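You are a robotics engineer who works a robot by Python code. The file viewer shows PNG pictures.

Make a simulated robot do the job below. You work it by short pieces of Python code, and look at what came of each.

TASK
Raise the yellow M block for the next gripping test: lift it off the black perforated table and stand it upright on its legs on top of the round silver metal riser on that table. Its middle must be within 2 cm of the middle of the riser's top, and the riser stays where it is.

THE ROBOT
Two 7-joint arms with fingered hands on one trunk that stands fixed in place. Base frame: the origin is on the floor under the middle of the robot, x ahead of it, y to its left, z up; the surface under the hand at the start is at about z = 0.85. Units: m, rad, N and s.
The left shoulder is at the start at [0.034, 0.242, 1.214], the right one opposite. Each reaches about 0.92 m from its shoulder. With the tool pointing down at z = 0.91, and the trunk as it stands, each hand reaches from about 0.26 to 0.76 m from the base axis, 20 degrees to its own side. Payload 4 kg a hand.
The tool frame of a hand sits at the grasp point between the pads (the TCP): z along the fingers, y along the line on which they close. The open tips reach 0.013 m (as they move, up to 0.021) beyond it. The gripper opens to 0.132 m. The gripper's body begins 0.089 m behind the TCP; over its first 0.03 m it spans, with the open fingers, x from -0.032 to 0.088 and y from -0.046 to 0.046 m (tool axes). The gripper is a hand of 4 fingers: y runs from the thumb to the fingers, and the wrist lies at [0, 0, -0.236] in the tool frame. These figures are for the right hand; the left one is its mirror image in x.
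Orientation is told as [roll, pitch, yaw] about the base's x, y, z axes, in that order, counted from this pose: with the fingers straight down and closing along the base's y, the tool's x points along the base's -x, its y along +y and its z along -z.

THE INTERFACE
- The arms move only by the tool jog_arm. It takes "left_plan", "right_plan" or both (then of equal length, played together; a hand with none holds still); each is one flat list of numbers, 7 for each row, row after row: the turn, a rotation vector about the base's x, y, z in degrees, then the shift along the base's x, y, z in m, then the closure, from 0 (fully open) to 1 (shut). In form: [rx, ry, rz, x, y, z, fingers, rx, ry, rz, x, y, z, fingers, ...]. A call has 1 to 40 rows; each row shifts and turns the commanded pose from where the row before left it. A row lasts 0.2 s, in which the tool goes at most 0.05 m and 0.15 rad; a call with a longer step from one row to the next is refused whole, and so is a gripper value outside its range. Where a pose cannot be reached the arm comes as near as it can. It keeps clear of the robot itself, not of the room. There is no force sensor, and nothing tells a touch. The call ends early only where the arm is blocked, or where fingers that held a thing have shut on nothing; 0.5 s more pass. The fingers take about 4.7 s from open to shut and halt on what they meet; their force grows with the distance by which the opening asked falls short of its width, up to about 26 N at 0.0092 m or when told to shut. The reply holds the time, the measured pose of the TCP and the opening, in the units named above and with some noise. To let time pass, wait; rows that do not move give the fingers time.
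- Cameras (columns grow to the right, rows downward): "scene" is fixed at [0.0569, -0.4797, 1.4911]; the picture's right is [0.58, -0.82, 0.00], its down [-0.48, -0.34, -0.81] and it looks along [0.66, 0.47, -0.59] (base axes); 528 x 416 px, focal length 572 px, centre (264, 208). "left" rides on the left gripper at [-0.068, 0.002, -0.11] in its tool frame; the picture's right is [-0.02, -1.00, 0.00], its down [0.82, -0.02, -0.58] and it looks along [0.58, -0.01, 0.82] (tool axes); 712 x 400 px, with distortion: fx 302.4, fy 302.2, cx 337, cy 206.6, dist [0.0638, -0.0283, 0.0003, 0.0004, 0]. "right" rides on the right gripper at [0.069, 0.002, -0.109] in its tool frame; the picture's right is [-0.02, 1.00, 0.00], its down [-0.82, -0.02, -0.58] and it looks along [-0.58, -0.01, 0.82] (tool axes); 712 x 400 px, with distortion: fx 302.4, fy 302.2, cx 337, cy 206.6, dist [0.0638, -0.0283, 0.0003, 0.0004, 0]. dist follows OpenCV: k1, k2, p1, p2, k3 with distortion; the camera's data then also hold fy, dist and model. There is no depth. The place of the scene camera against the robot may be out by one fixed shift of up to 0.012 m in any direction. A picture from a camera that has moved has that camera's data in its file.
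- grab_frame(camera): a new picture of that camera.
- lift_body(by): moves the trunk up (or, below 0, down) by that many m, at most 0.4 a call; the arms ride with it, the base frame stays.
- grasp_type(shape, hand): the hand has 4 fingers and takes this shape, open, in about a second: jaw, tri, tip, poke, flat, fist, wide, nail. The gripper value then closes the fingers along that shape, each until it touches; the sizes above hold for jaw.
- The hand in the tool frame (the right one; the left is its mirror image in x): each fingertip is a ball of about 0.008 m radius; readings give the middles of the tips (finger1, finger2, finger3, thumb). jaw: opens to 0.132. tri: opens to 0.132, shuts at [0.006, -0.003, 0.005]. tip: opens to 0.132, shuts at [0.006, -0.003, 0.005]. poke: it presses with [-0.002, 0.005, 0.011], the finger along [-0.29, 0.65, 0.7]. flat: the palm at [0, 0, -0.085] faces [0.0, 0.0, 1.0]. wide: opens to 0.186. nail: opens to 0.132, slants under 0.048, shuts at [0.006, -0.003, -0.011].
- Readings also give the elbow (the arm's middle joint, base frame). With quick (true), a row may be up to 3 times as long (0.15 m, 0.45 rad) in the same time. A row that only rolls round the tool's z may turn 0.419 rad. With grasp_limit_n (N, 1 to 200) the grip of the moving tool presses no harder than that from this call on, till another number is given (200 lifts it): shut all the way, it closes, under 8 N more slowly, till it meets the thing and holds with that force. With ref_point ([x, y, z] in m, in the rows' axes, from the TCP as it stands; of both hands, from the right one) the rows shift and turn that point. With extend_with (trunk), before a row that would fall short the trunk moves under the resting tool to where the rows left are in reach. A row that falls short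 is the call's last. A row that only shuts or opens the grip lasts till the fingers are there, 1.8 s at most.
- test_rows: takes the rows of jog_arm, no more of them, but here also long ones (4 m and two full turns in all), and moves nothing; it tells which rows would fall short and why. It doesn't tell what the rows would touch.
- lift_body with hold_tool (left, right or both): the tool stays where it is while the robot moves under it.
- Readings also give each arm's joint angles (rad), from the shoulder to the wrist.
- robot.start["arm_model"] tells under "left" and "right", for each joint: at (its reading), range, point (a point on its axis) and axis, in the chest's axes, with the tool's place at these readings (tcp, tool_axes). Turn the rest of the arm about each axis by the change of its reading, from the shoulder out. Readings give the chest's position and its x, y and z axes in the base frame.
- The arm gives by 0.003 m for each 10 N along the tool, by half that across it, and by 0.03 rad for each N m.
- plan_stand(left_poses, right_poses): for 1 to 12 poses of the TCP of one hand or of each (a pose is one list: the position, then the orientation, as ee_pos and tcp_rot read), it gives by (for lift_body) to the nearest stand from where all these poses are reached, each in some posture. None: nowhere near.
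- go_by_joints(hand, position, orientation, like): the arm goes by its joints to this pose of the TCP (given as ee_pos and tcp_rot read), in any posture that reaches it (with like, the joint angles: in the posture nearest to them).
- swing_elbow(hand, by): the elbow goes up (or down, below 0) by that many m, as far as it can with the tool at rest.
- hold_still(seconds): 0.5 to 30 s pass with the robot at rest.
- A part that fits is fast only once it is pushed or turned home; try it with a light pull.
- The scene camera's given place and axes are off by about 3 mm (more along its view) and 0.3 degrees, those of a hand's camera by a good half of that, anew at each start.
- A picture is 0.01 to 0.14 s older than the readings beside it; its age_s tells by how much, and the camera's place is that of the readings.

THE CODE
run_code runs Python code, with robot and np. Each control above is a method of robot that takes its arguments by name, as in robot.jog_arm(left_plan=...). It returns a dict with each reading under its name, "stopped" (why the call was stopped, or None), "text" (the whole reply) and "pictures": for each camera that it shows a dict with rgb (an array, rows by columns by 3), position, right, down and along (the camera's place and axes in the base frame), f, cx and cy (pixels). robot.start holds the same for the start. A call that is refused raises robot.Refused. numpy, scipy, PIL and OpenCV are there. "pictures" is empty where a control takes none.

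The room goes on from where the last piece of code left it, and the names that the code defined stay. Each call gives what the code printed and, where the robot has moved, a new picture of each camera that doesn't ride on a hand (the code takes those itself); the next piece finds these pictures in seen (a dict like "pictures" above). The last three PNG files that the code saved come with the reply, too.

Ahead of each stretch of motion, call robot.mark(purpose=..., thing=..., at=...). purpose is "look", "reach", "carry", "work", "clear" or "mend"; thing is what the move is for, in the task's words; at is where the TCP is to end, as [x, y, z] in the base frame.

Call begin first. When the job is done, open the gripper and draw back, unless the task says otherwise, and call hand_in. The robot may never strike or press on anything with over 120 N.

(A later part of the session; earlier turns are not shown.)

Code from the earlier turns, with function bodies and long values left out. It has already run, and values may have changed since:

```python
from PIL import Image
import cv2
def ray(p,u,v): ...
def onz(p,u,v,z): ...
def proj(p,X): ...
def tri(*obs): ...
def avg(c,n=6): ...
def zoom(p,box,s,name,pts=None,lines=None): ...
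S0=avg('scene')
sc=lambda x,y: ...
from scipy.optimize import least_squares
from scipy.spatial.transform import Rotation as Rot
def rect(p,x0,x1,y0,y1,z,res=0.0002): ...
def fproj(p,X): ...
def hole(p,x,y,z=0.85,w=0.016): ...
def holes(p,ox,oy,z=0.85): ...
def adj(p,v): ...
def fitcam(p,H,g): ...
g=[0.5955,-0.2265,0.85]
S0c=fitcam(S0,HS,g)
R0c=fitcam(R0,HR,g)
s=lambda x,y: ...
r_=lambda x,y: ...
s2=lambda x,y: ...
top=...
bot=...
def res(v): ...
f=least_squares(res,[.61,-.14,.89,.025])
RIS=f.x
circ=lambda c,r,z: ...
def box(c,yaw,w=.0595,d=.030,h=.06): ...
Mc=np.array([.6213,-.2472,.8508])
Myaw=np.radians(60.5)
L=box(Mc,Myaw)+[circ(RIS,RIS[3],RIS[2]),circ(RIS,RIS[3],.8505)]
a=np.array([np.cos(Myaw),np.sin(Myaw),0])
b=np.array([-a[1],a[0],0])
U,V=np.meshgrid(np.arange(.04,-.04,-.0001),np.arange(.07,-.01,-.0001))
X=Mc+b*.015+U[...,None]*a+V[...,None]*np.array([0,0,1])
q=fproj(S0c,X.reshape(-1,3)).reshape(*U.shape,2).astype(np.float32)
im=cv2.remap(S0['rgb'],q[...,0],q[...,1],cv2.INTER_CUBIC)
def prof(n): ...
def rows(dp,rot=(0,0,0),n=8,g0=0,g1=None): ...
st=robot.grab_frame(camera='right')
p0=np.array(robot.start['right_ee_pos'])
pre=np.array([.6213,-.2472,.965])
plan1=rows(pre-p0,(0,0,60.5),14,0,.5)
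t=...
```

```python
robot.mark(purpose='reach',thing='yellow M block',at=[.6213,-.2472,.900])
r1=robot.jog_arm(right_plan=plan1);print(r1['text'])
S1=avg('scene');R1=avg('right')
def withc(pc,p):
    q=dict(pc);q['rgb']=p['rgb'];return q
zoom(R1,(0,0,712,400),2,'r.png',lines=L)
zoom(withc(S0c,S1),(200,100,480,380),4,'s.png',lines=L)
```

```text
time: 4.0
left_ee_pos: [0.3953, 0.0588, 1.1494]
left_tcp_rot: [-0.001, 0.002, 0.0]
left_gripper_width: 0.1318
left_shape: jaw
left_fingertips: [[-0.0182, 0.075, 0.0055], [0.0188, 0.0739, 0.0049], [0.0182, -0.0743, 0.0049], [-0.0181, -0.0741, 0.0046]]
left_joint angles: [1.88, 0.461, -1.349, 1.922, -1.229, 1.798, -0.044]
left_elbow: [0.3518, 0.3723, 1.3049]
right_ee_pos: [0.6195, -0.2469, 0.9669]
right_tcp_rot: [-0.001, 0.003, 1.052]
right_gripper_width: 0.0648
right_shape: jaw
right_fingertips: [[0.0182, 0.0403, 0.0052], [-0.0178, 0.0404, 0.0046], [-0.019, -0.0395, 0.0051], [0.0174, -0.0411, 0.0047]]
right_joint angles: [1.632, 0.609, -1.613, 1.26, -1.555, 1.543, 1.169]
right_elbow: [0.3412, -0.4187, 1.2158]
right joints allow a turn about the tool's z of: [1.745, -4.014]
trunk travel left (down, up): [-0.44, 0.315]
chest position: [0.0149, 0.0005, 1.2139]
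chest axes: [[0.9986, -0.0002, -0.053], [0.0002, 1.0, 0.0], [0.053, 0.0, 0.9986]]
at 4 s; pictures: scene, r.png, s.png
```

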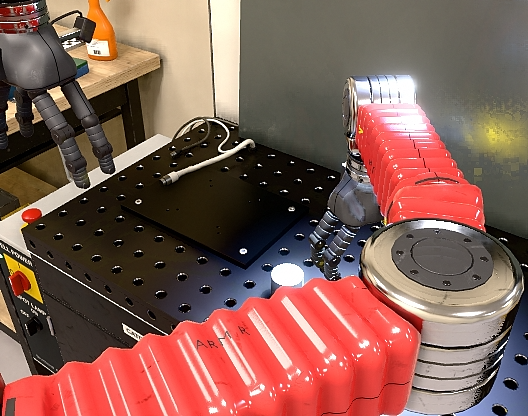

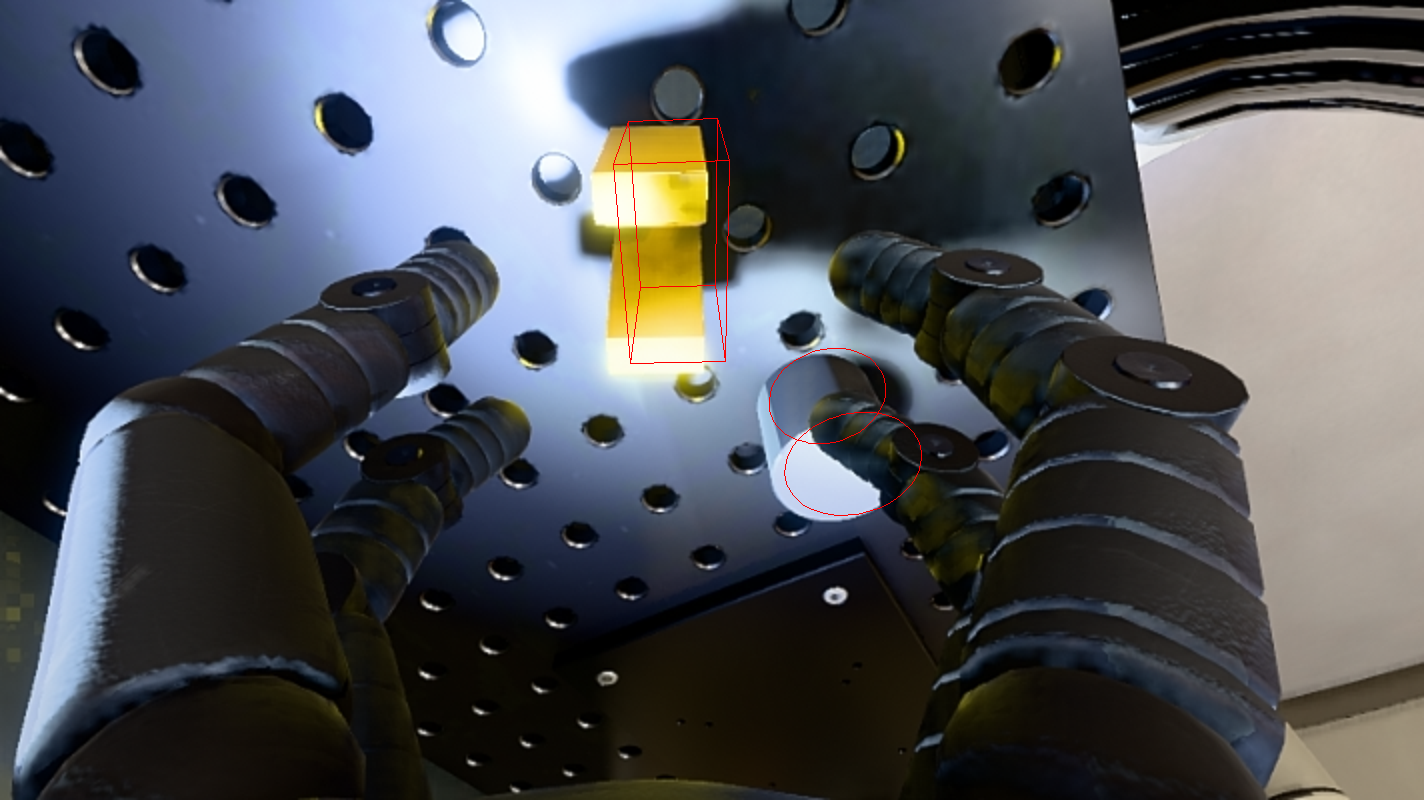

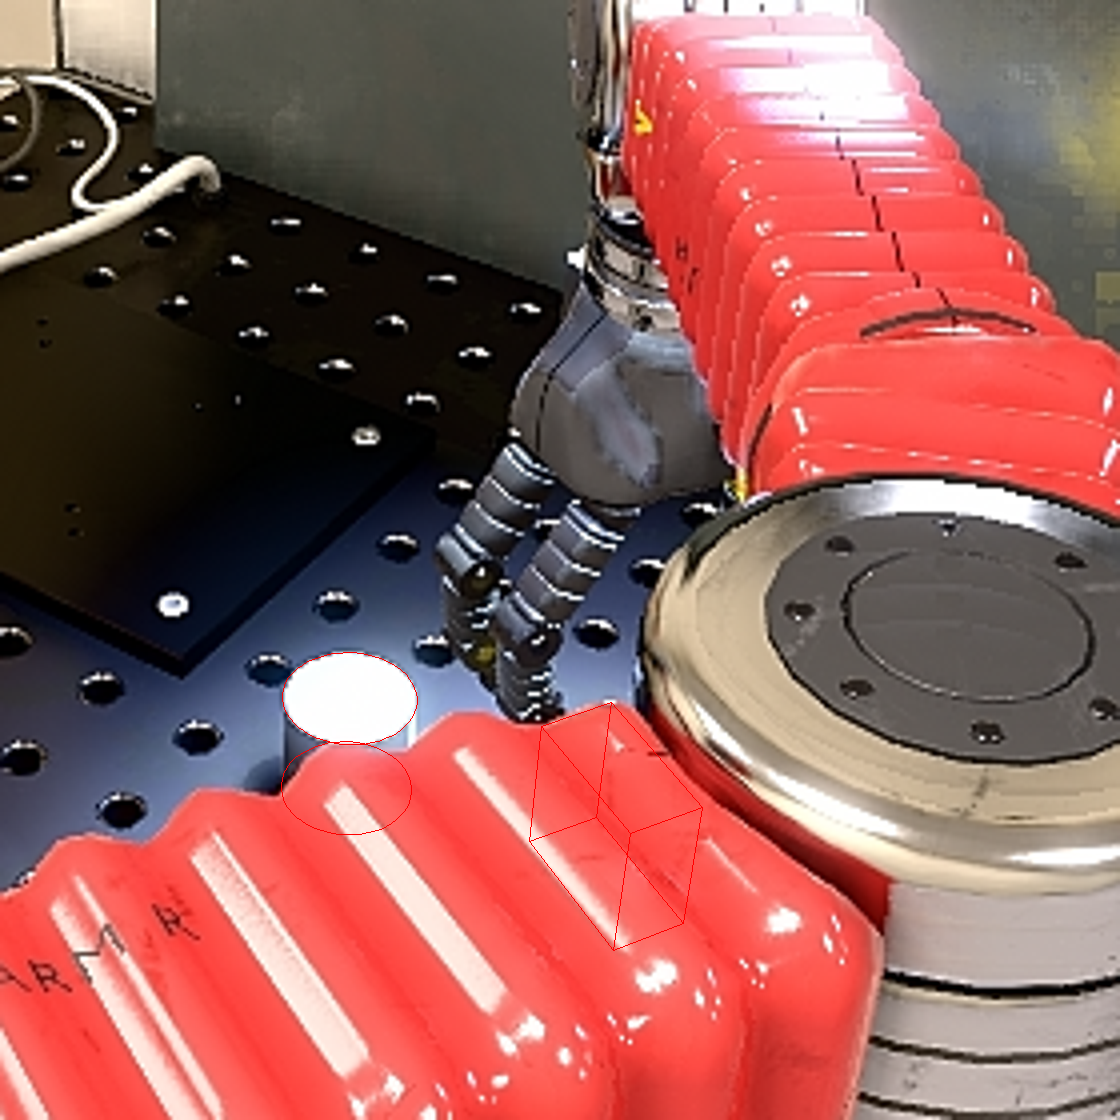

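```python
print({k:v for k,v in R1.items() if k!='rgb'})
pts=[(456,33),(343,123),(106,62),(556,178),(678,94),(878,151),(1030,62),(1061,198),(747,227),(246,199),(157,268),(81,329),(535,349),(801,330),(602,430),(659,498),(579,534),(707,557),(504,568),(631,587),(436,600),(560,617),(494,645)]
def manual(p,pts,off=(0,0)):
    H=[]
    for q in pts:
        u=np.array(q)/2-.5;X=onz(p,*u,.85)
        i,j=np.round((X[:2]-g[:2]-np.array(off))/.05).astype(int);H.append((i,j,u,X,0))
    return H
H=manual(R1,pts)
print(np.array([h[3][:2]-g[:2]-.05*np.array(h[:2]) for h in H]).round(4))
R1c=fitcam(R1,H,g)
def holes2(p):
    out=[]
    for i in range(-2,7):
        for j in range(-8,8):
            x,y=g[0]+0.05*i,g[1]+0.05*j
            X=np.array([x,y,.85])-p['position']
            if X@p['along']/np.linalg.norm(X)<0.6: continue
            q=fproj(p,np.array([x,y,.85]))[0]
            if not(10<q[0]<p['rgb'].shape[1]-10 and 10<q[1]<p['rgb'].shape[0]-10): continue
            h=hole(p,x,y,.85)
            if h: out.append((i,j,fproj(p,h[0])[0],h[0],h[1]))
    return out
H1=holes2(R1c);R1d=fitcam(R1,H1+H,g)
GL=[circ([g[0]+.05*i,g[1]+.05*j],.009,.85) for i in range(-2,5) for j in range(-2,4)]
zoom(R1d,(0,0,712,400),2,'r.png',lines=L+GL)
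zoom(R1d,(270,40,400,200),7,'r2.png',lines=L)
```

```text
{'position': array([ 0.5864, -0.3044,  1.0776]), 'right': array([-0.8555,  0.5177, -0.001 ]), 'down': array([0.4232, 0.7006, 0.5744]), 'along': array([ 0.2981,  0.491 , -0.8186]), 'f': 302.4, 'cx': 337.0, 'cy': 206.6, 'fy': 302.2, 'dist': array([ 0.0638, -0.0283,  0.0003,  0.0004,  0.    ]), 'model': 'radial', 'age_s': 0.051}
[[ 0.0069 -0.0019]
 [ 0.0075 -0.0022]
 [ 0.008  -0.0026]
 [ 0.0067 -0.0018]
 [ 0.0058 -0.0019]
 [ 0.0055 -0.0006]
 [ 0.0056 -0.0005]
 [ 0.0057 -0.001 ]
 [ 0.0062 -0.0009]
 [ 0.007  -0.0024]
 [ 0.0082 -0.0027]
 [ 0.0084 -0.0025]
 [ 0.0073 -0.0013]
 [ 0.0066 -0.0009]
 [ 0.0077 -0.0013]
 [ 0.0077 -0.001 ]
 [ 0.0078 -0.0012]
 [ 0.0083 -0.0004]
 [ 0.0088 -0.0013]
 [ 0.0078 -0.0012]
 [ 0.0095 -0.0007]
 [ 0.0086 -0.0007]
 [ 0.0095 -0.0002]]
23 rot deg [0.07 0.03 0.18] shift [-0.0059  0.0014 -0.002 ] rms 0.407 d 0.0
32 rot deg [0.05 0.02 0.15] shift [-0.0061  0.0014 -0.0021] rms 0.519 d 0.0054
at 4 s; pictures: r.png, r2.png
```

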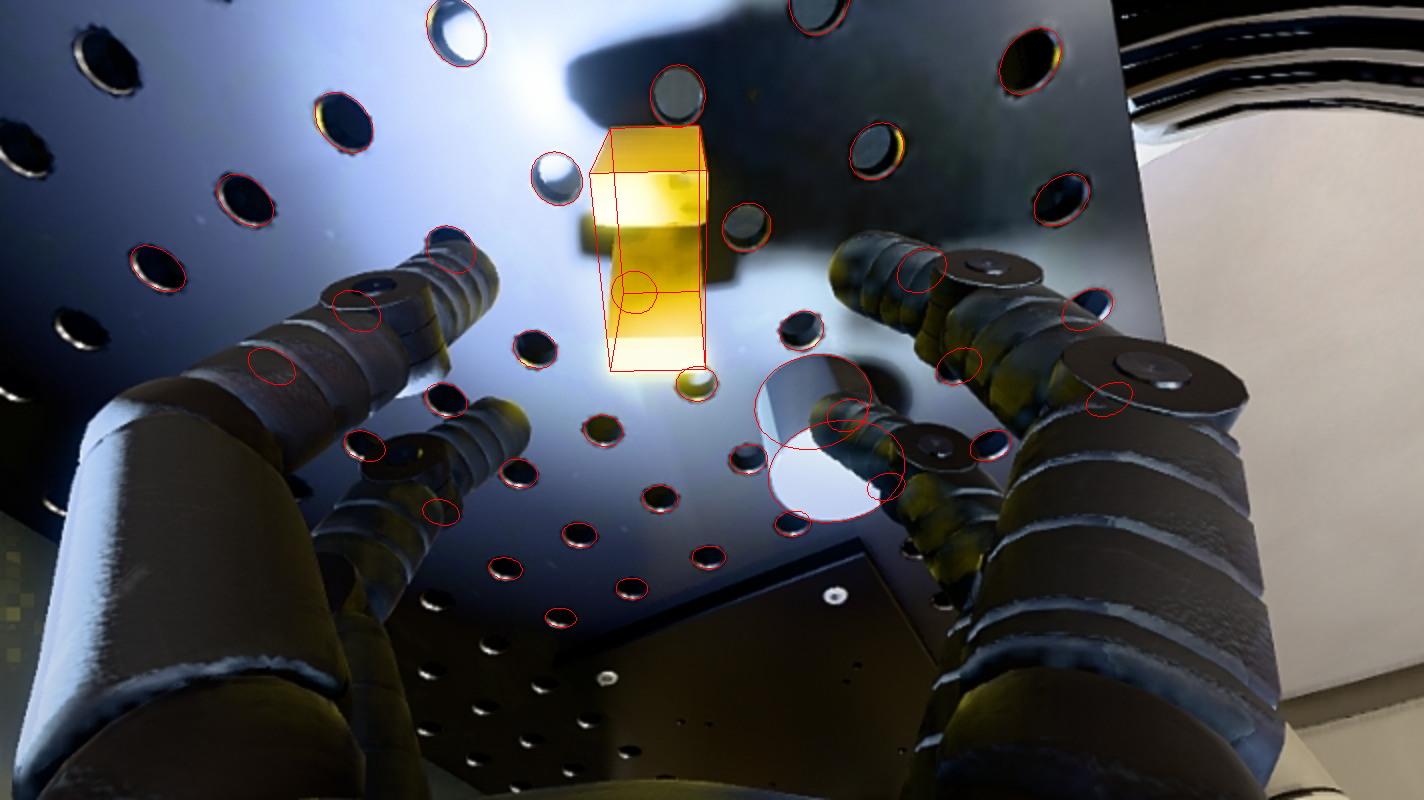

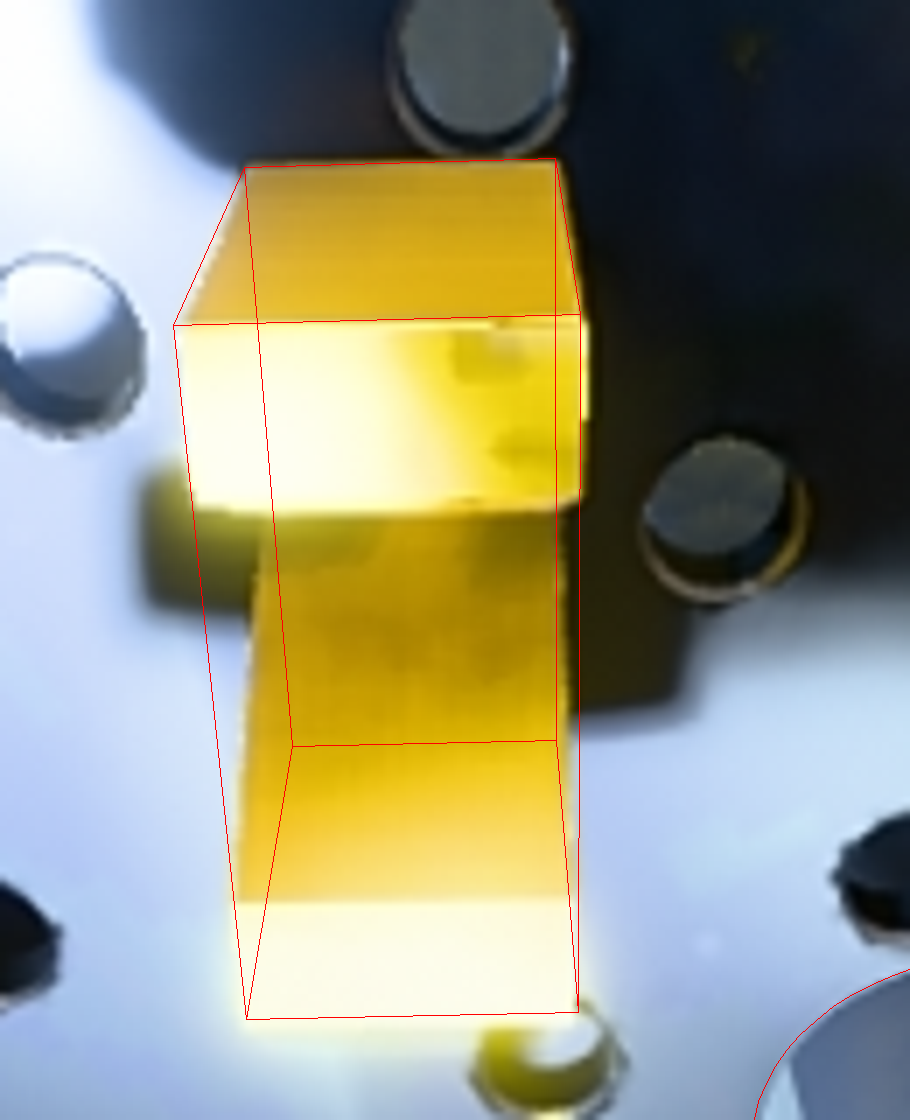

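```python
def toolR(r): return Rot.from_euler('xyz',r['right_tcp_rot']).as_matrix()@np.diag([-1,1,-1])
def tips(r): return np.array(r['right_ee_pos'])+np.array(r['right_fingertips'])@toolR(r).T
def ball(p,c,rad=.008):
    d=c-p['position'];d/=np.linalg.norm(d);e=np.cross(d,[0,0,1.]);e/=np.linalg.norm(e);f=np.cross(d,e)
    return [c+rad*(np.cos(t)*e+np.sin(t)*f) for t in np.linspace(0,2*np.pi,40)]
rr=dict(r1);rr['right_fingertips']=[[.018,.0404,.005],[-.018,.0404,.005],[-.018,-.0404,.005],[.018,-.0404,.005]]
zoom(R1,(190,100,480,250),5,'r.png',lines=[ball(R1,c) for c in tips(rr)])
print((R1['position']-r1['right_ee_pos'])@toolR(r1))
z=lambda x,y:(R1d,270+x/7-.5,40+y/7-.5)
for q in [(181,325),(585,319),(195,512),(583,507),(236,903),(574,899),(243,1020),(574,1017)]:
    X=onz(*z(*q),.9108)-Mc;print(round(X@a,4),round(X@b,4))
```

```text
[ 0.0666779   0.00012357 -0.11050064]
-0.0298 -0.0144
-0.0294 0.0154
-0.0161 -0.0148
-0.0157 0.0153
0.0179 -0.0148
0.0183 0.0147
0.0298 -0.0153
0.0303 0.0147
at 4 s; pictures: r.png
```

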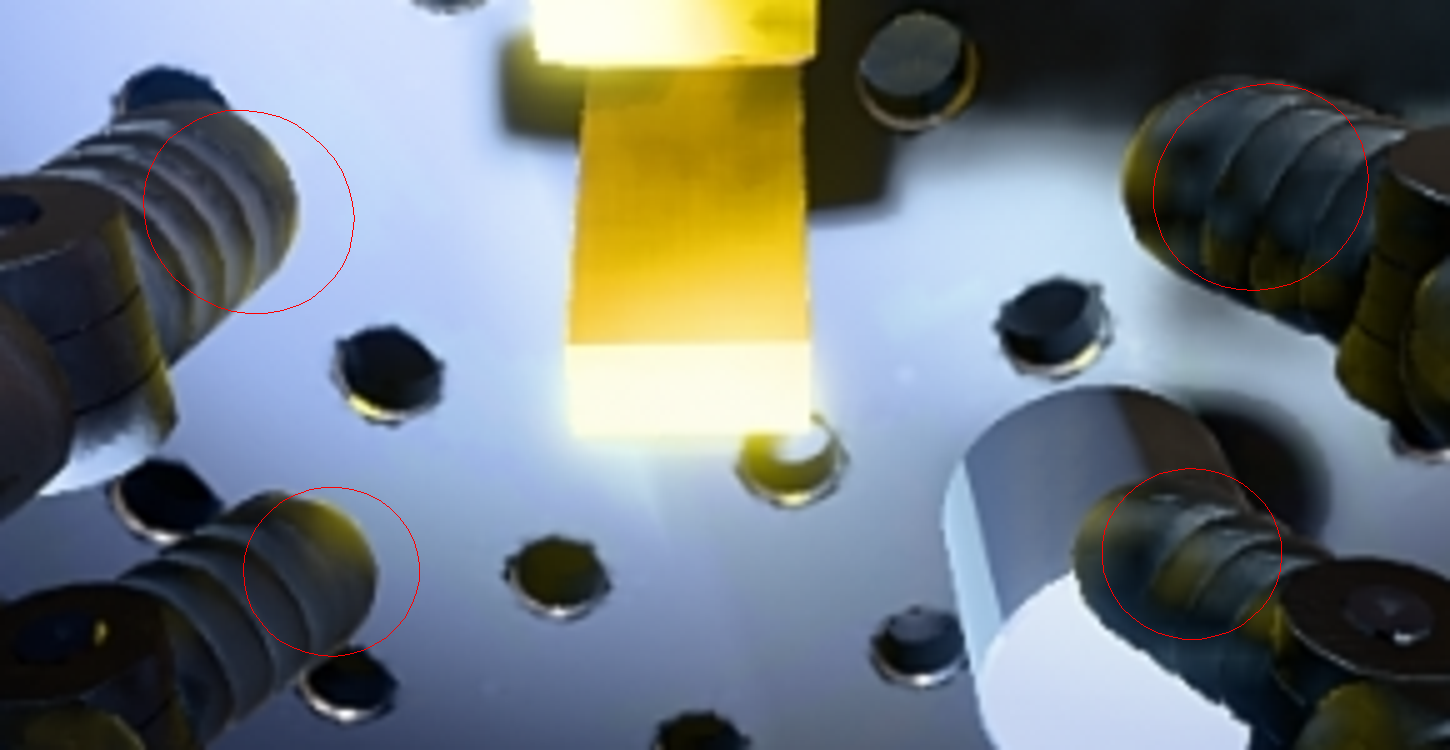

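```python
robot.mark(purpose='reach',thing='yellow M block',at=[.6263,-.2472,.900])
r2=robot.jog_arm(right_plan=rows([.005,0,-.065],(0,0,.5),7,.5,.62));print({k:v for k,v in r2.items() if k.startswith('right') or k=='stopped'})
R2=avg('right');print(R2['position'],(R2['position']-r2['right_ee_pos'])@toolR(r2))
off=R1['position']-R1d['position']
R2a=dict(R2);R2a['position']=R2['position']-off
zoom(R2a,(0,0,712,400),2,'r.png',lines=L+GL)
```

```text
{'stopped': None, 'right_ee_pos': [0.6289, -0.2474, 0.9173], 'right_tcp_rot': [0.003, 0.003, 1.063], 'right_gripper_width': 0.0482, 'right_shape': 'jaw', 'right_fingertips': [[0.0182, 0.0177, 0.0011], [-0.0175, 0.0332, 0.005], [-0.0182, -0.0345, 0.005], [0.018, -0.0327, 0.005]], 'right_joint angles': [1.557, 0.571, -1.642, 1.178, -1.578, 1.456, 1.115], 'right_elbow': [0.3428, -0.4079, 1.1923], "right joints allow a turn about the tool's z of": [1.745, -4.014]}
[ 0.5956 -0.3047  1.0296] [ 0.0665986   0.00157215 -0.1120965 ]
at 6 s; pictures: scene, r.png
```

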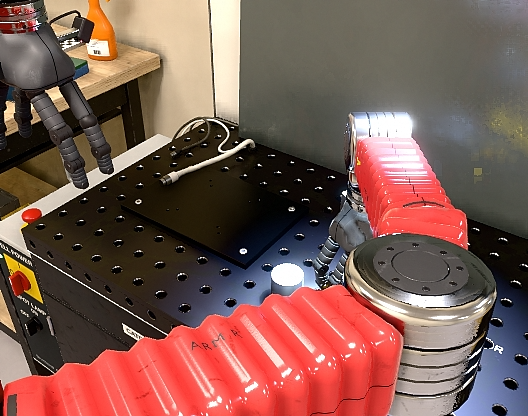

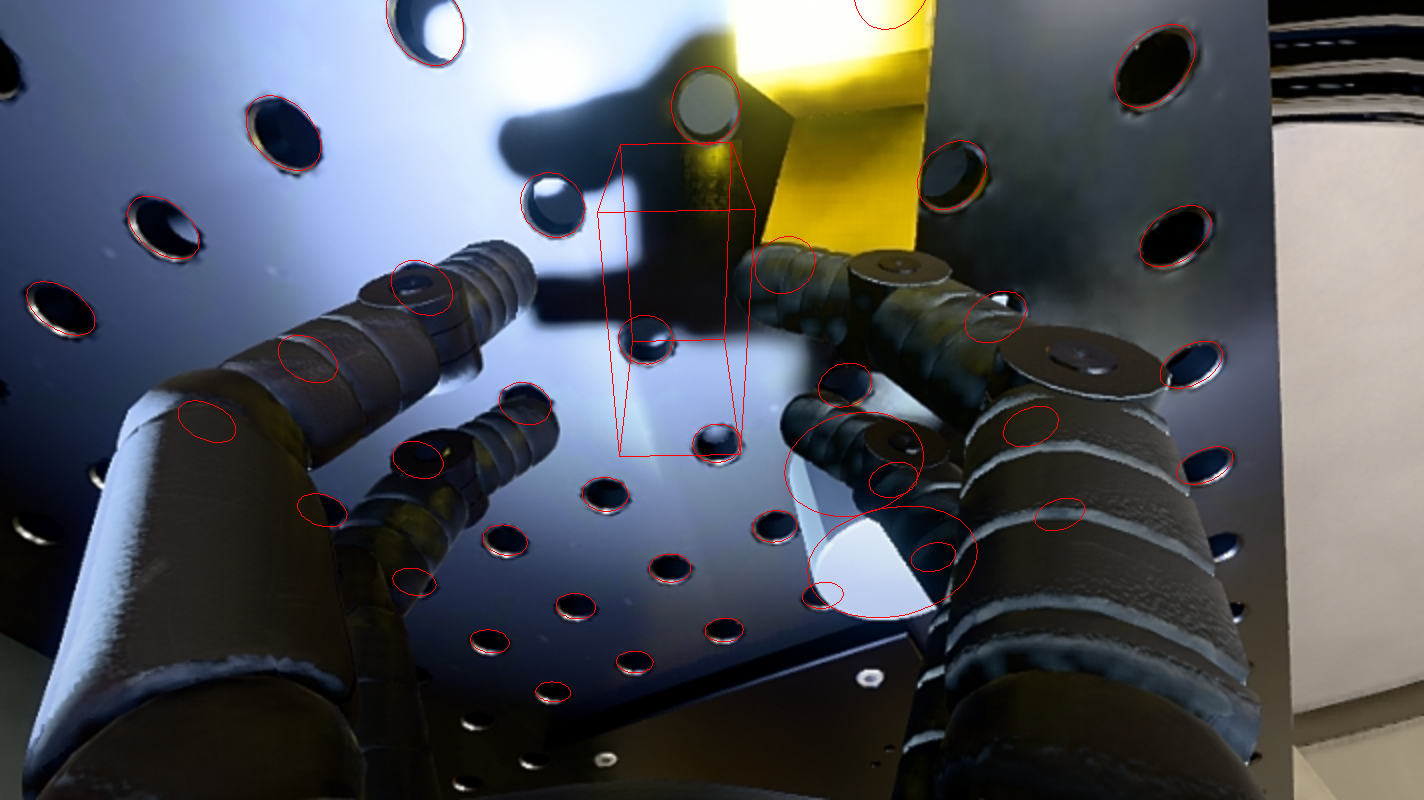

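```python
print(r2['text'])
for q in [(738,80),(930,47),(733,0),(935,0)]:
    print(onz(R2a,q[0]/2-.5,q[1]/2-.5,.9108).round(4))
print(tips(r2)-off)
zoom(R2,(330,0,520,190),6,'r.png')
```

```text
time: 6.0
left_ee_pos: [0.3937, 0.0595, 1.1502]
left_tcp_rot: [-0.001, 0.002, 0.0]
left_gripper_width: 0.1318
left_shape: jaw
left_fingertips: [[-0.0182, 0.075, 0.0055], [0.0188, 0.0739, 0.0049], [0.0182, -0.0743, 0.0049], [-0.0181, -0.0741, 0.0046]]
left_joint angles: [1.874, 0.463, -1.353, 1.925, -1.234, 1.792, -0.045]
left_elbow: [0.3497, 0.3711, 1.3054]
right_ee_pos: [0.6289, -0.2474, 0.9173]
right_tcp_rot: [0.003, 0.003, 1.063]
right_gripper_width: 0.0482
right_shape: jaw
right_fingertips: [[0.0182, 0.0177, 0.0011], [-0.0175, 0.0332, 0.005], [-0.0182, -0.0345, 0.005], [0.018, -0.0327, 0.005]]
right_joint angles: [1.557, 0.571, -1.642, 1.178, -1.578, 1.456, 1.115]
right_elbow: [0.3428, -0.4079, 1.1923]
right joints allow a turn about the tool's z of: [1.745, -4.014]
trunk travel left (down, up): [-0.44, 0.315]
chest position: [0.0137, 0.0013, 1.2163]
chest axes: [[0.9987, -0.0001, -0.0504], [0.0001, 1.0, -0.0006], [0.0504, 0.0006, 0.9987]]
[ 0.5869 -0.2863  0.9108]
[ 0.5581 -0.2744  0.9108]
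[ 0.5827 -0.2964  0.9108]
[ 0.5557 -0.2802  0.9108]
[[ 0.59849934 -0.25330894  0.91418405]
 [ 0.60229852 -0.2145813   0.91022349]
 [ 0.66179583 -0.24688933  0.91001829]
 [ 0.6426207  -0.27764614  0.91013229]]
at 6 s; pictures: r.png
```

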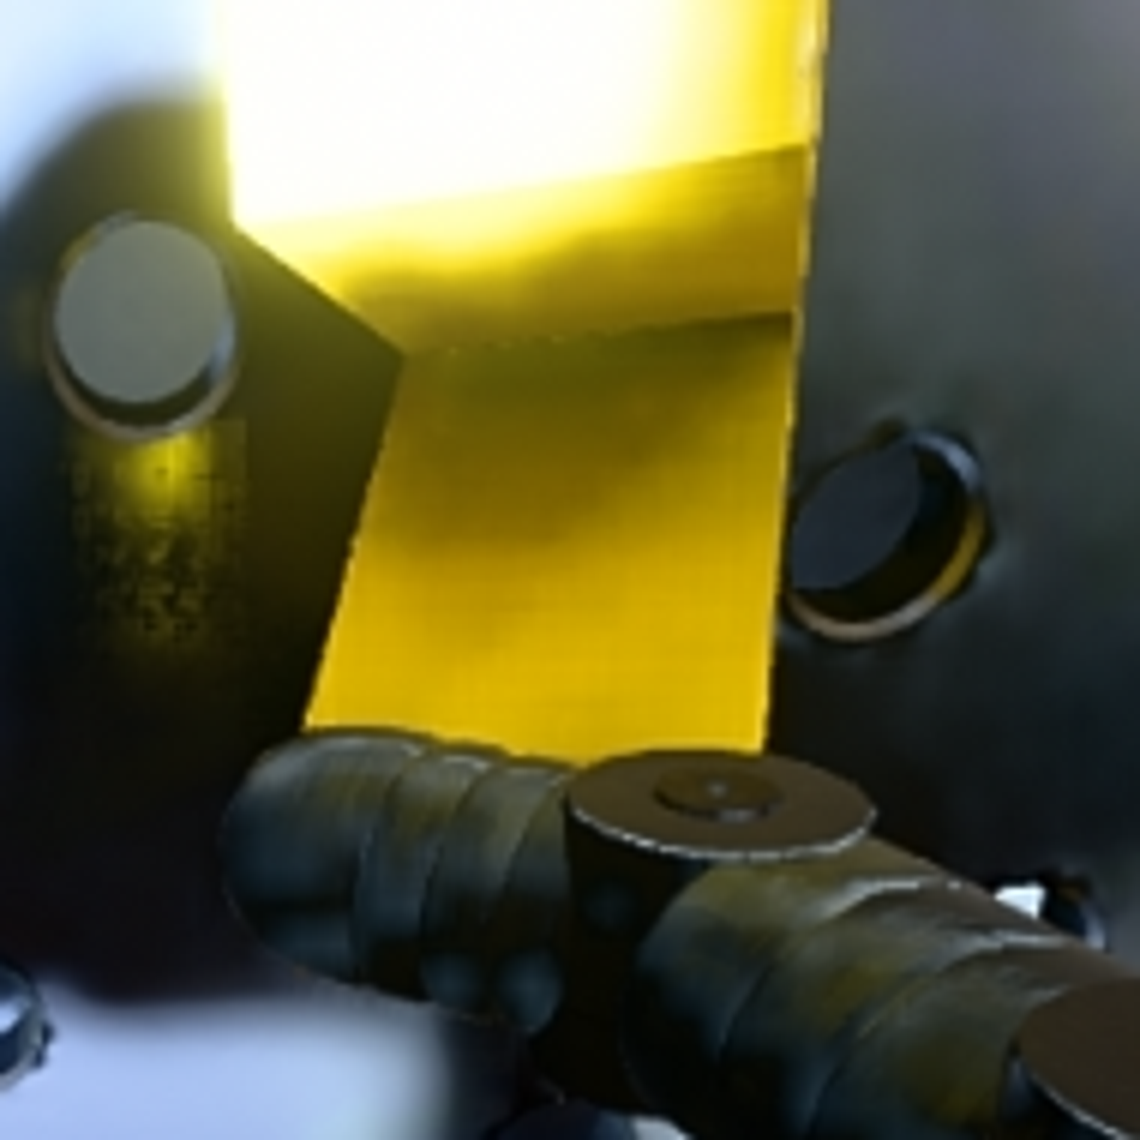

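```python
robot.mark(purpose='mend',thing='yellow M block',at=[.584,-.2646,.950])
n=10
dz=np.diff(np.r_[prof(7),1,1,1])*.05
dl=np.diff(np.r_[0,0,0,0,prof(6)])
plan=[]
for i in range(n):
    plan+=[0,0,6.5*dl[i],-.0423*dl[i],-.0174*dl[i],dz[i],.62-.12*dl[:i+1].sum()]
r3=robot.jog_arm(right_plan=[float(x) for x in plan])
show=lambda r:print({k:v for k,v in r.items() if k.startswith('right') or k in('stopped','time','chest position')})
show(r3)
R3=avg('right');print(R3['position'],(R3['position']-r3['right_ee_pos'])@toolR(r3))
R3a=dict(R3);R3a['position']=R3['position']-off
RL=[circ(RIS,.025,RIS[2]),circ(RIS,.025,.8505)]
zoom(R3a,(0,0,712,400),2,'r.png',lines=box([.579,-.2646,.8508],np.radians(67.5))+RL+GL)
```

```text
{'stopped': None, 'time': 8.6, 'right_ee_pos': [0.5834, -0.2656, 0.952], 'right_tcp_rot': [0.0, -0.006, 1.179], 'right_gripper_width': 0.0653, 'right_shape': 'jaw', 'right_fingertips': [[0.0186, 0.0401, 0.0051], [-0.0182, 0.0403, 0.0055], [-0.0178, -0.041, 0.0046], [0.0185, -0.0409, 0.0054]], 'right_joint angles': [1.607, 0.737, -1.623, 1.454, -1.571, 1.503, 1.108], 'right_elbow': [0.3164, -0.4573, 1.2116], "right joints allow a turn about the tool's z of": [1.745, -4.014], 'chest position': [0.0139, -0.0012, 1.2166]}
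[ 0.5556 -0.3276  1.0614] [ 0.06725972  0.00201879 -0.10980553]
at 9 s; pictures: scene, r.png
```

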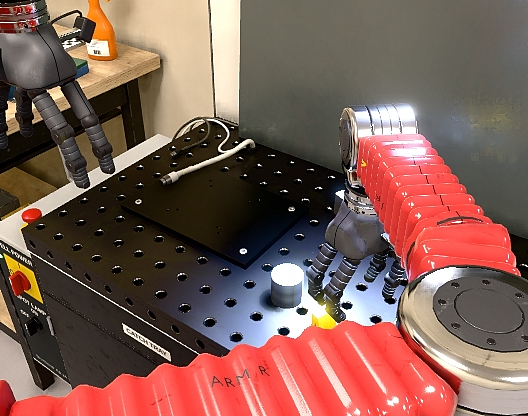

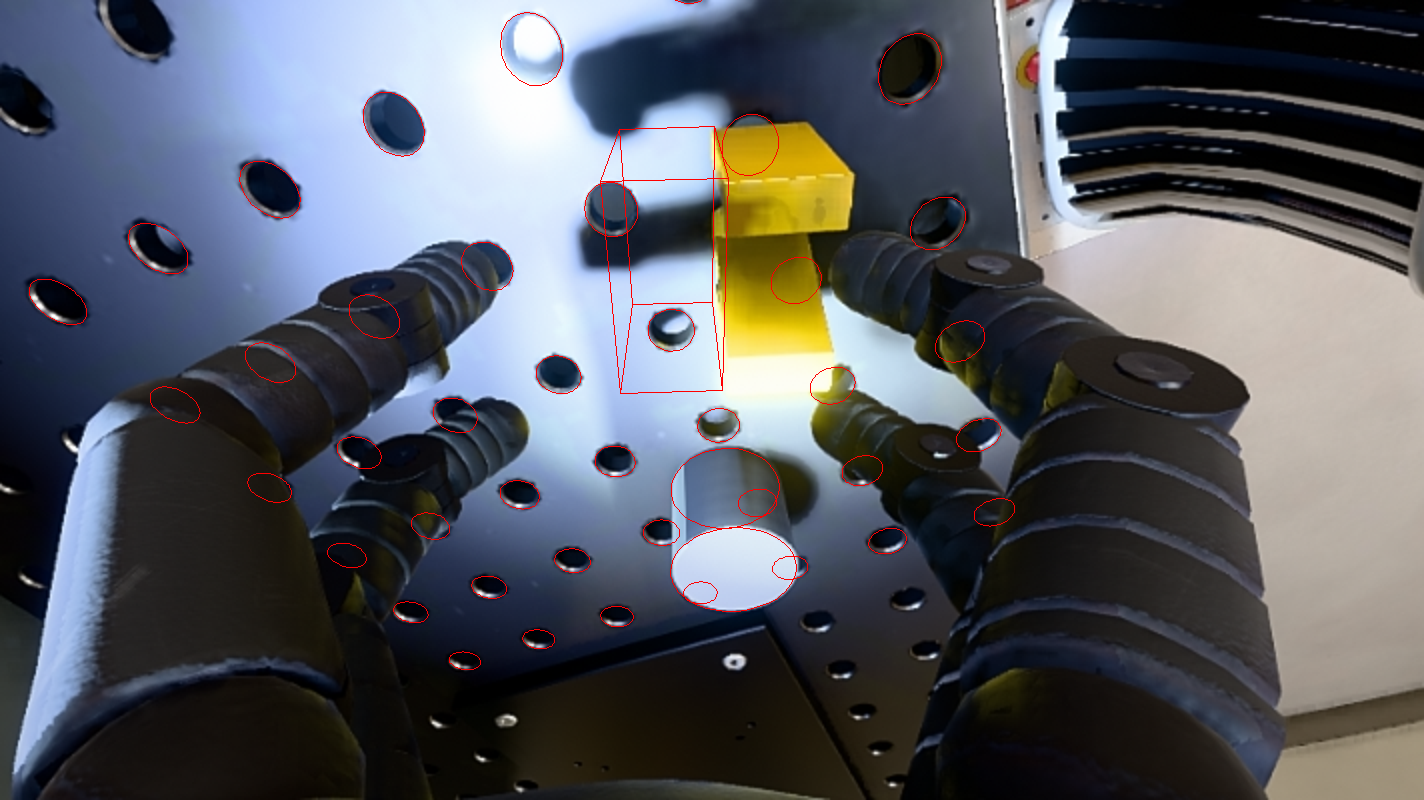

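```python
print('V bottom in previous picture',onz(R2a,793/2-.5,118/2-.5,.862).round(4),onz(R2a,925/2-.5,105/2-.5,.862).round(4))
R3b=avg('right')
print('diff',np.abs(R3b['rgb'].astype(int)-R3['rgb'])[50:210,340:440].mean())
pts=[(532,48),(394,123),(271,189),(159,247),(58,301),(910,68),(938,222),(611,208),(672,329),(559,374),(718,425),(615,461),(520,494),(573,559),(489,587),(411,612),(539,639),(617,616),(465,660),(887,540),(908,598),(817,621),(842,669),(926,650),(862,711)]
H=manual(R3a,pts);R3d=fitcam(R3b,H+holes2(R3a),g)
zoom(R3d,(330,50,450,210),7,'r.png')
zoom(R3d,(320,210,420,320),9,'r2.png',lines=RL)
```

```text
V bottom in previous picture [ 0.5778 -0.265   0.862 ] [ 0.5494 -0.2512  0.862 ]
diff 1.026375
35 rot deg [0.03 0.15 0.01] shift [-0.0052  0.0014 -0.0016] rms 0.247 d 0.0054
at 9 s; pictures: r.png, r2.png
```

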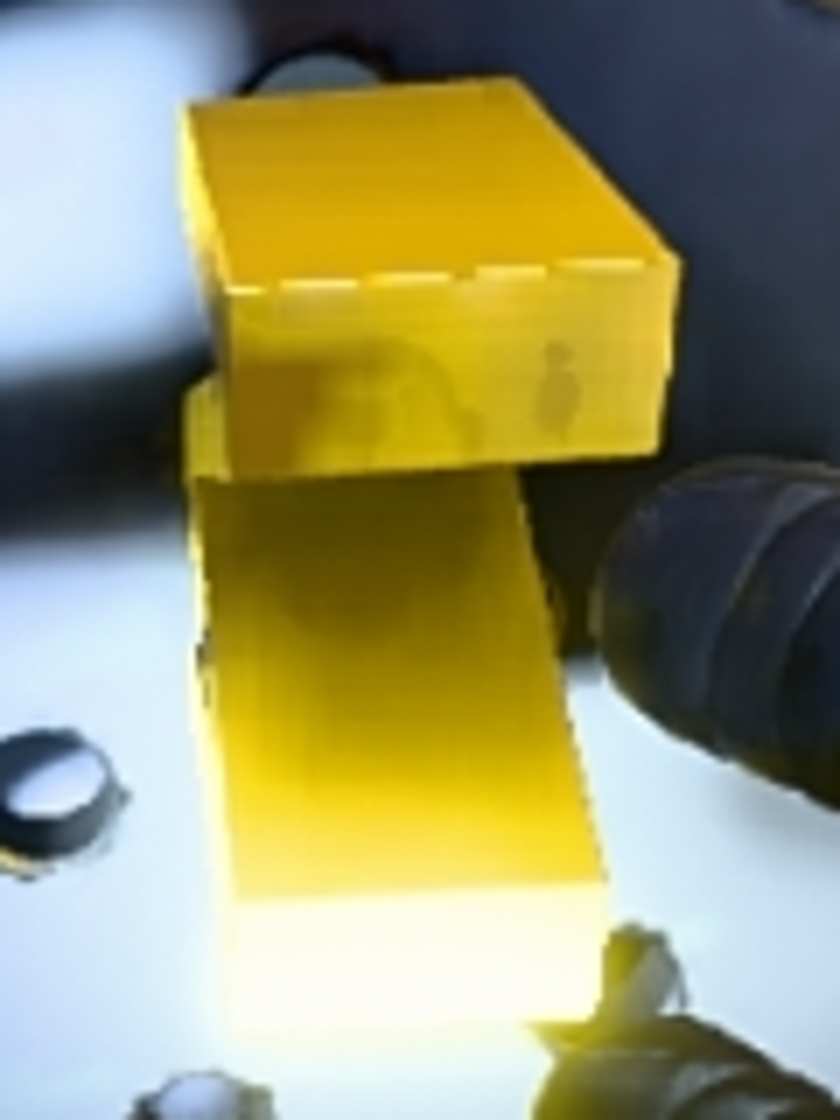

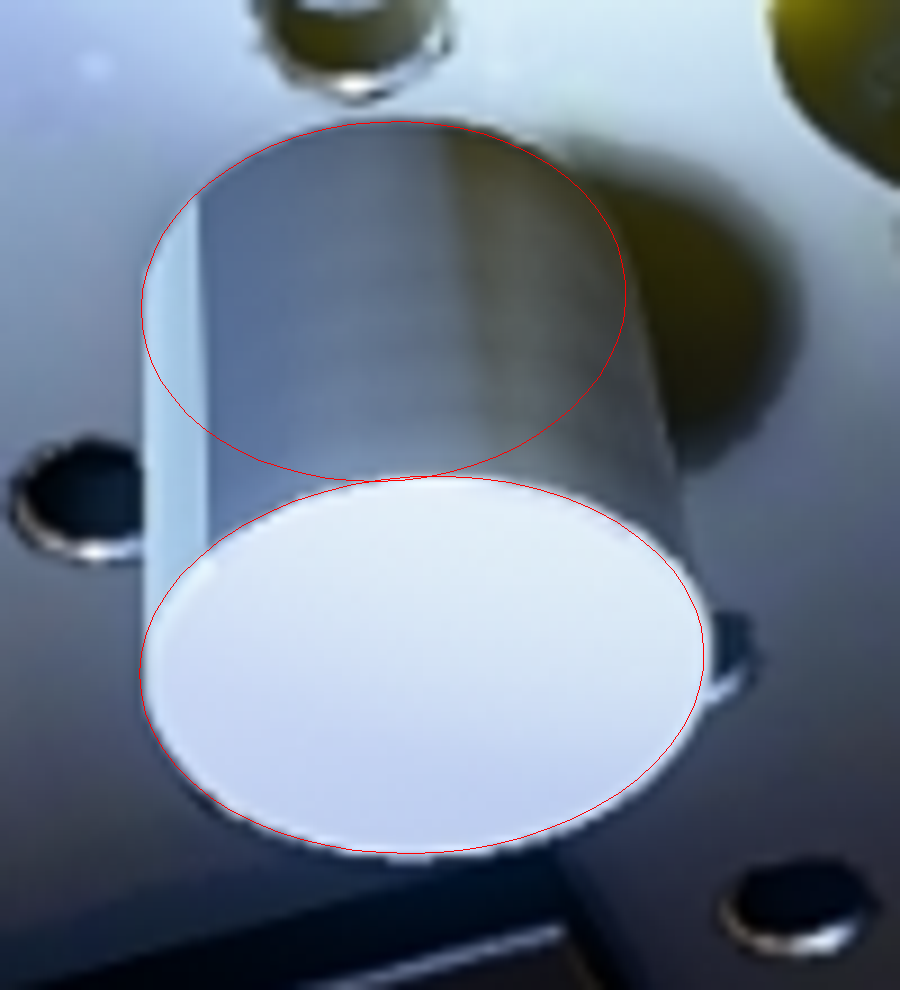

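```python
W=.0293;Wi=.017
MP=np.array([[-W,-.015,0],[-W,.015,0],[-W,-.015,.06],[-W,.015,.06],[-Wi,-.015,.06],[-Wi,.015,.06],[Wi,-.015,.06],[Wi,.015,.06],[W,-.015,.06],[W,.015,.06]])
uv=np.array([(187,107),(517,77),(228,292),(680,260),(231,480),(660,455),(236,900),(607,880),(238,1030),(594,1018)])/7+[330-.5,50-.5]
def mres(v): return (fproj(R3d,Rot.from_euler('xyz',v[3:6]).apply(MP)+v[:3])-uv).ravel()
f=least_squares(mres,[.55,-.25,.85,0,0,1.17]);print(f.x[:3].round(4),np.degrees(f.x[3:]).round(1),f.fun.round(1))
f=least_squares(lambda v:mres([v[0],v[1],.8505,0,0,v[2]]),[.55,-.25,1.17]);print(f.x[:2].round(4),np.degrees(f.x[2]),f.fun.round(1))
M2=f.x
# finger centre in grid frame
def fcentre(pd,pn,r):
    Rd=np.stack([pd[k] for k in('right','down','along')],1)
    return pd['position']+Rd@FC
Rn=np.stack([R1[k] for k in('right','down','along')],1)
FC=Rn.T@(np.array([.6225,-.2486,.967])-R1['position']);print(FC,fcentre(R3d,R3,r3))
```

```text
[ 0.5514 -0.2531  0.8532] [ 0.1  0.1 69.5] [-0.8 -0.1  0.7  0.7 -0.3  0.6  0.6  0.6 -0.5 -0.1  0.3 -0.5 -0.7  0.
  0.8 -0.  -0.8 -0.2  0.6 -1.1]
[ 0.5514 -0.252 ] 69.42734580301095 [-0.3  0.8  0.4  1.8  0.4  1.  -0.1  1.2  0.1 -0.2 -0.3 -0.5 -0.3 -0.9
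  0.3 -0.9 -0.4 -1.4  0.2 -2.2]
[-0.00188529 -0.00915764  0.12869637] [ 0.57911681 -0.26523363  0.94973781]
at 9 s; pictures: none, as the robot has not moved
```

```python
robot.mark(purpose='reach',thing='yellow M block',at=[.5562,-.2524,.900])
r4=robot.jog_arm(right_plan=rows([-.0278,.0122,-.018],(0,0,2),5,.5));show(r4)
def autocal(p,offs):
    q=dict(p);q['position']=p['position']-offs
    H=holes2(q);q=fitcam(p,H,g);return q
R4=avg('right');R4d=autocal(R4,R3['position']-R3d['position']);print(fcentre(R4d,0,0))
zoom(R4d,(0,0,712,400),2,'r.png',lines=box([.5513,-.253,.8505],np.radians(69.5),h=.0615)+RL+GL)
```

```text
{'stopped': None, 'time': 10.0, 'right_ee_pos': [0.5539, -0.2526, 0.9339], 'right_tcp_rot': [-0.002, 0.0, 1.212], 'right_gripper_width': 0.0654, 'right_shape': 'jaw', 'right_fingertips': [[0.0184, 0.0401, 0.0048], [-0.0182, 0.0403, 0.0055], [-0.0178, -0.041, 0.0046], [0.0185, -0.0409, 0.0054]], 'right_joint angles': [1.581, 0.773, -1.635, 1.587, -1.602, 1.477, 1.173], 'right_elbow': [0.308, -0.4667, 1.2046], "right joints allow a turn about the tool's z of": [1.745, -4.014], 'chest position': [0.0139, -0.0012, 1.2166]}
7 rot deg [ 0.08 -0.06  0.07] shift [-0.0067  0.0016 -0.0018] rms 0.116 d 0.0192
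[ 0.55044199 -0.25274633  0.93187938]
at 10 s; pictures: scene, r.png
```

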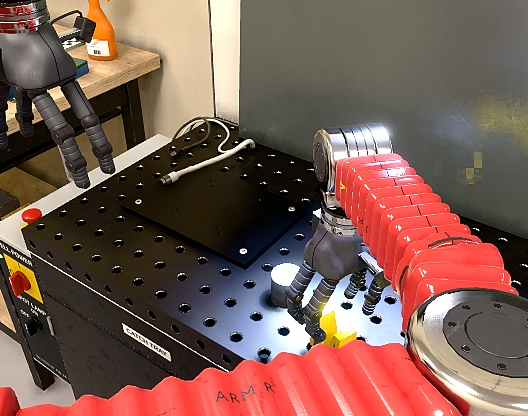

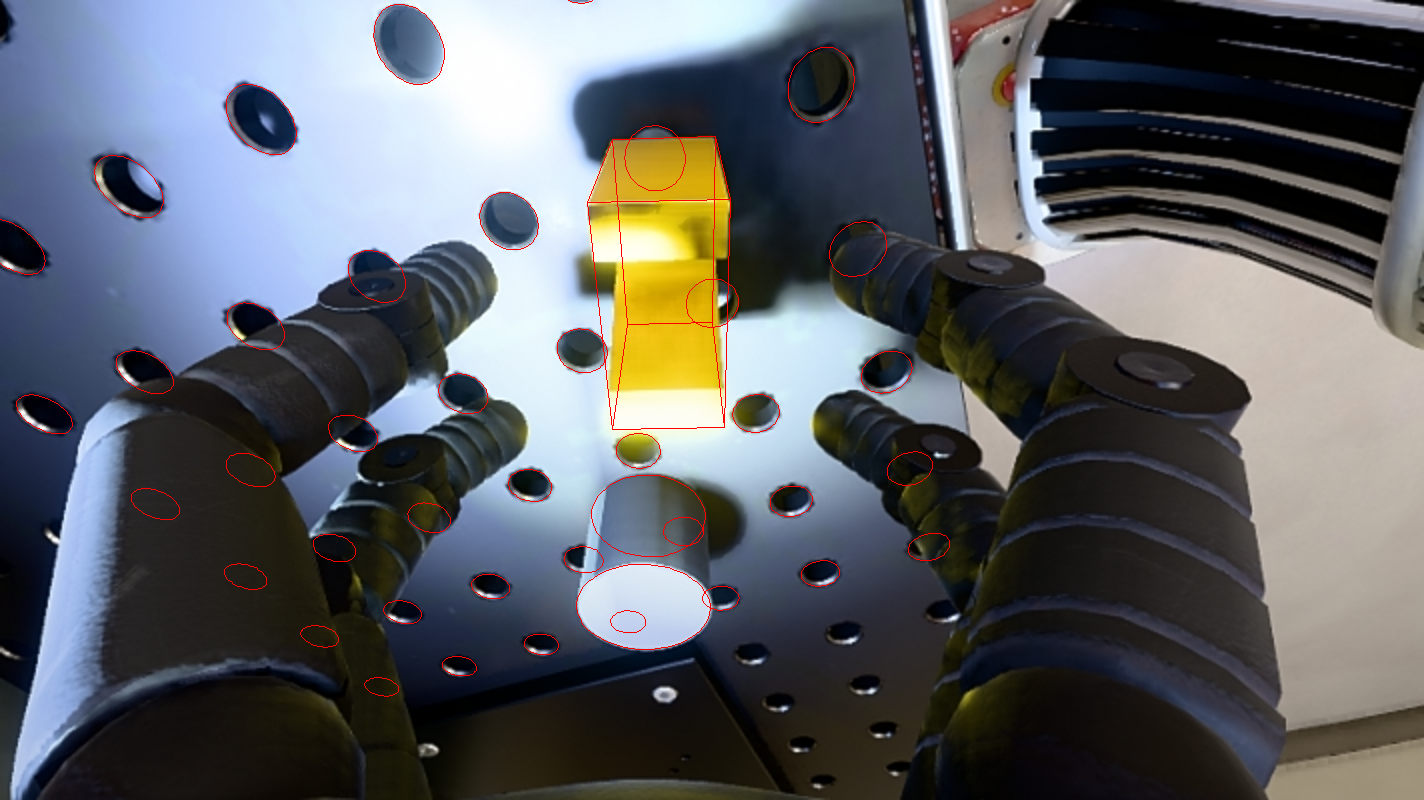

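```python
robot.mark(purpose='reach',thing='yellow M block',at=[.557,-.2527,.901])
r5=robot.jog_arm(right_plan=rows([.0008,-.0003,-.031],n=5,g0=.5,g1=.6));show(r5)
R5=avg('right');R5d=autocal(R5,R4['position']-R4d['position']);print(fcentre(R5d,0,0))
zoom(R5d,(0,0,712,400),2,'r.png',lines=box([.5513,-.253,.8505],np.radians(69.5),h=.0615)+RL+GL)
```

```text
{'stopped': None, 'time': 11.3, 'right_ee_pos': [0.5551, -0.2539, 0.9029], 'right_tcp_rot': [0.0, 0.0, 1.212], 'right_gripper_width': 0.0519, 'right_shape': 'jaw', 'right_fingertips': [[0.018, 0.034, 0.005], [-0.0181, 0.0341, 0.0048], [-0.0181, -0.034, 0.0053], [0.0179, -0.0338, 0.0049]], 'right_joint angles': [1.557, 0.763, -1.679, 1.566, -1.62, 1.415, 1.168], 'right_elbow': [0.3091, -0.4618, 1.1964], "right joints allow a turn about the tool's z of": [1.745, -4.014], 'chest position': [0.0144, 0.0001, 1.2139]}
6 rot deg [0.09 0.08 0.27] shift [-0.0053  0.0013 -0.0032] rms 0.094 d 0.0197
[ 0.55164034 -0.253096    0.90000101]
at 11 s; pictures: scene, r.png
```

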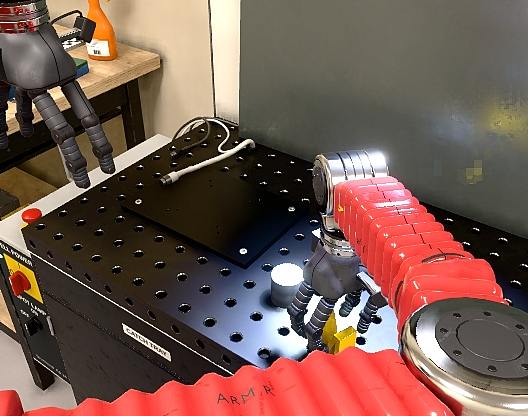

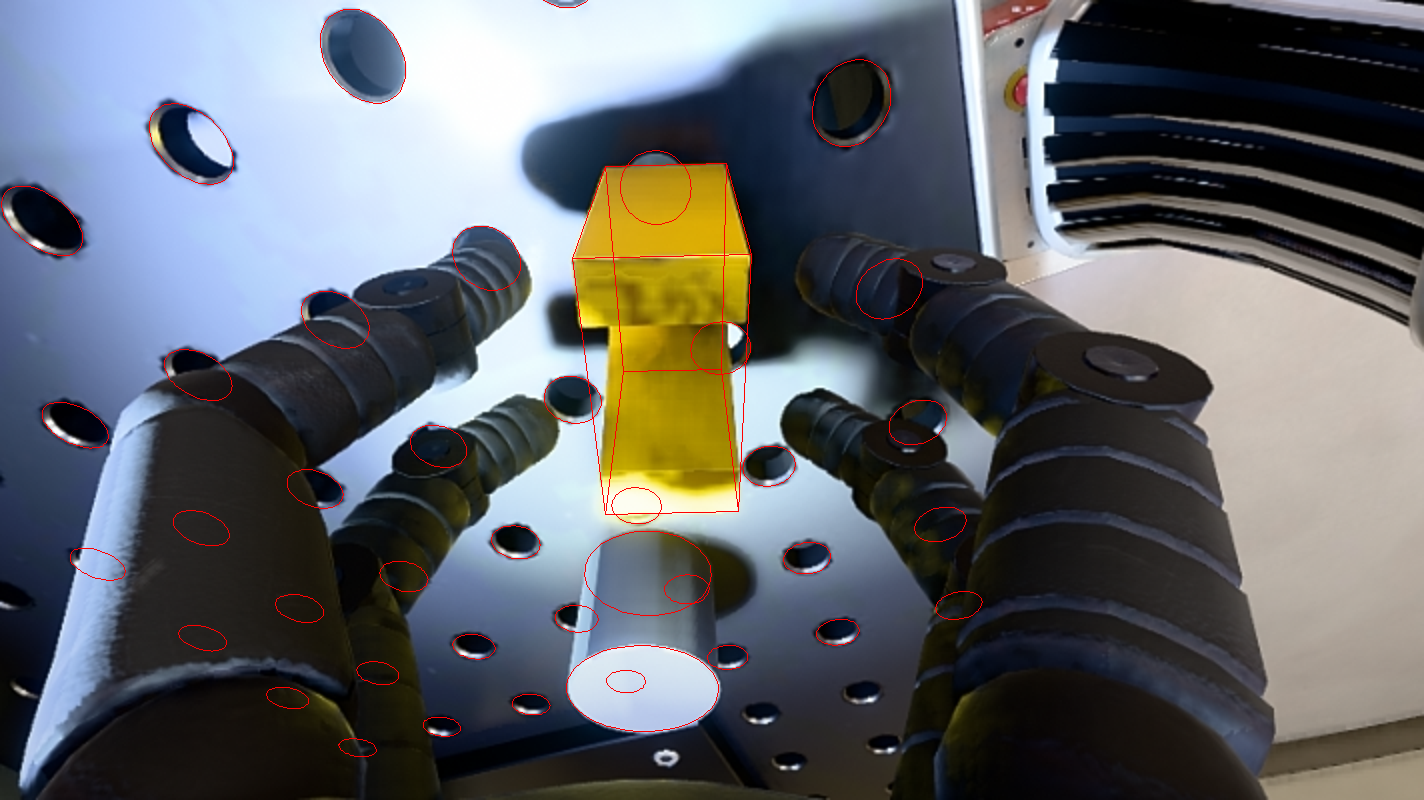

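```python
r6=robot.jog_arm(right_plan=[0,0,0,0,0,0,1.0],grasp_limit_n=10);show(r6)
R6=avg('right');R6d=autocal(R6,R5['position']-R5d['position']);print(fcentre(R6d,0,0))
zoom(R6d,(0,0,712,400),2,'r.png',lines=box([.5513,-.253,.8505],np.radians(69.5),h=.0615)+RL+GL)
```

```text
{'stopped': None, 'time': 12.9, 'right_ee_pos': [0.5552, -0.2541, 0.9028], 'right_tcp_rot': [0.0, 0.0, 1.212], 'right_gripper_width': 0.0257, 'right_shape': 'jaw', 'right_fingertips': [[0.0177, 0.0208, 0.0048], [-0.0178, 0.0213, 0.0045], [-0.0185, -0.02, 0.0047], [0.0184, -0.0202, 0.0056]], 'right_joint angles': [1.557, 0.763, -1.679, 1.566, -1.62, 1.415, 1.168], 'right_elbow': [0.3091, -0.4618, 1.1964], "right joints allow a turn about the tool's z of": [1.745, -4.014], 'chest position': [0.0144, 0.0001, 1.2139]}
4 rot deg [-0.03  0.04  0.18] shift [-0.0058  0.0018 -0.0028] rms 0.055 d 0.0195
[ 0.55144174 -0.25306027  0.90021336]
at 13 s; pictures: scene, r.png
```

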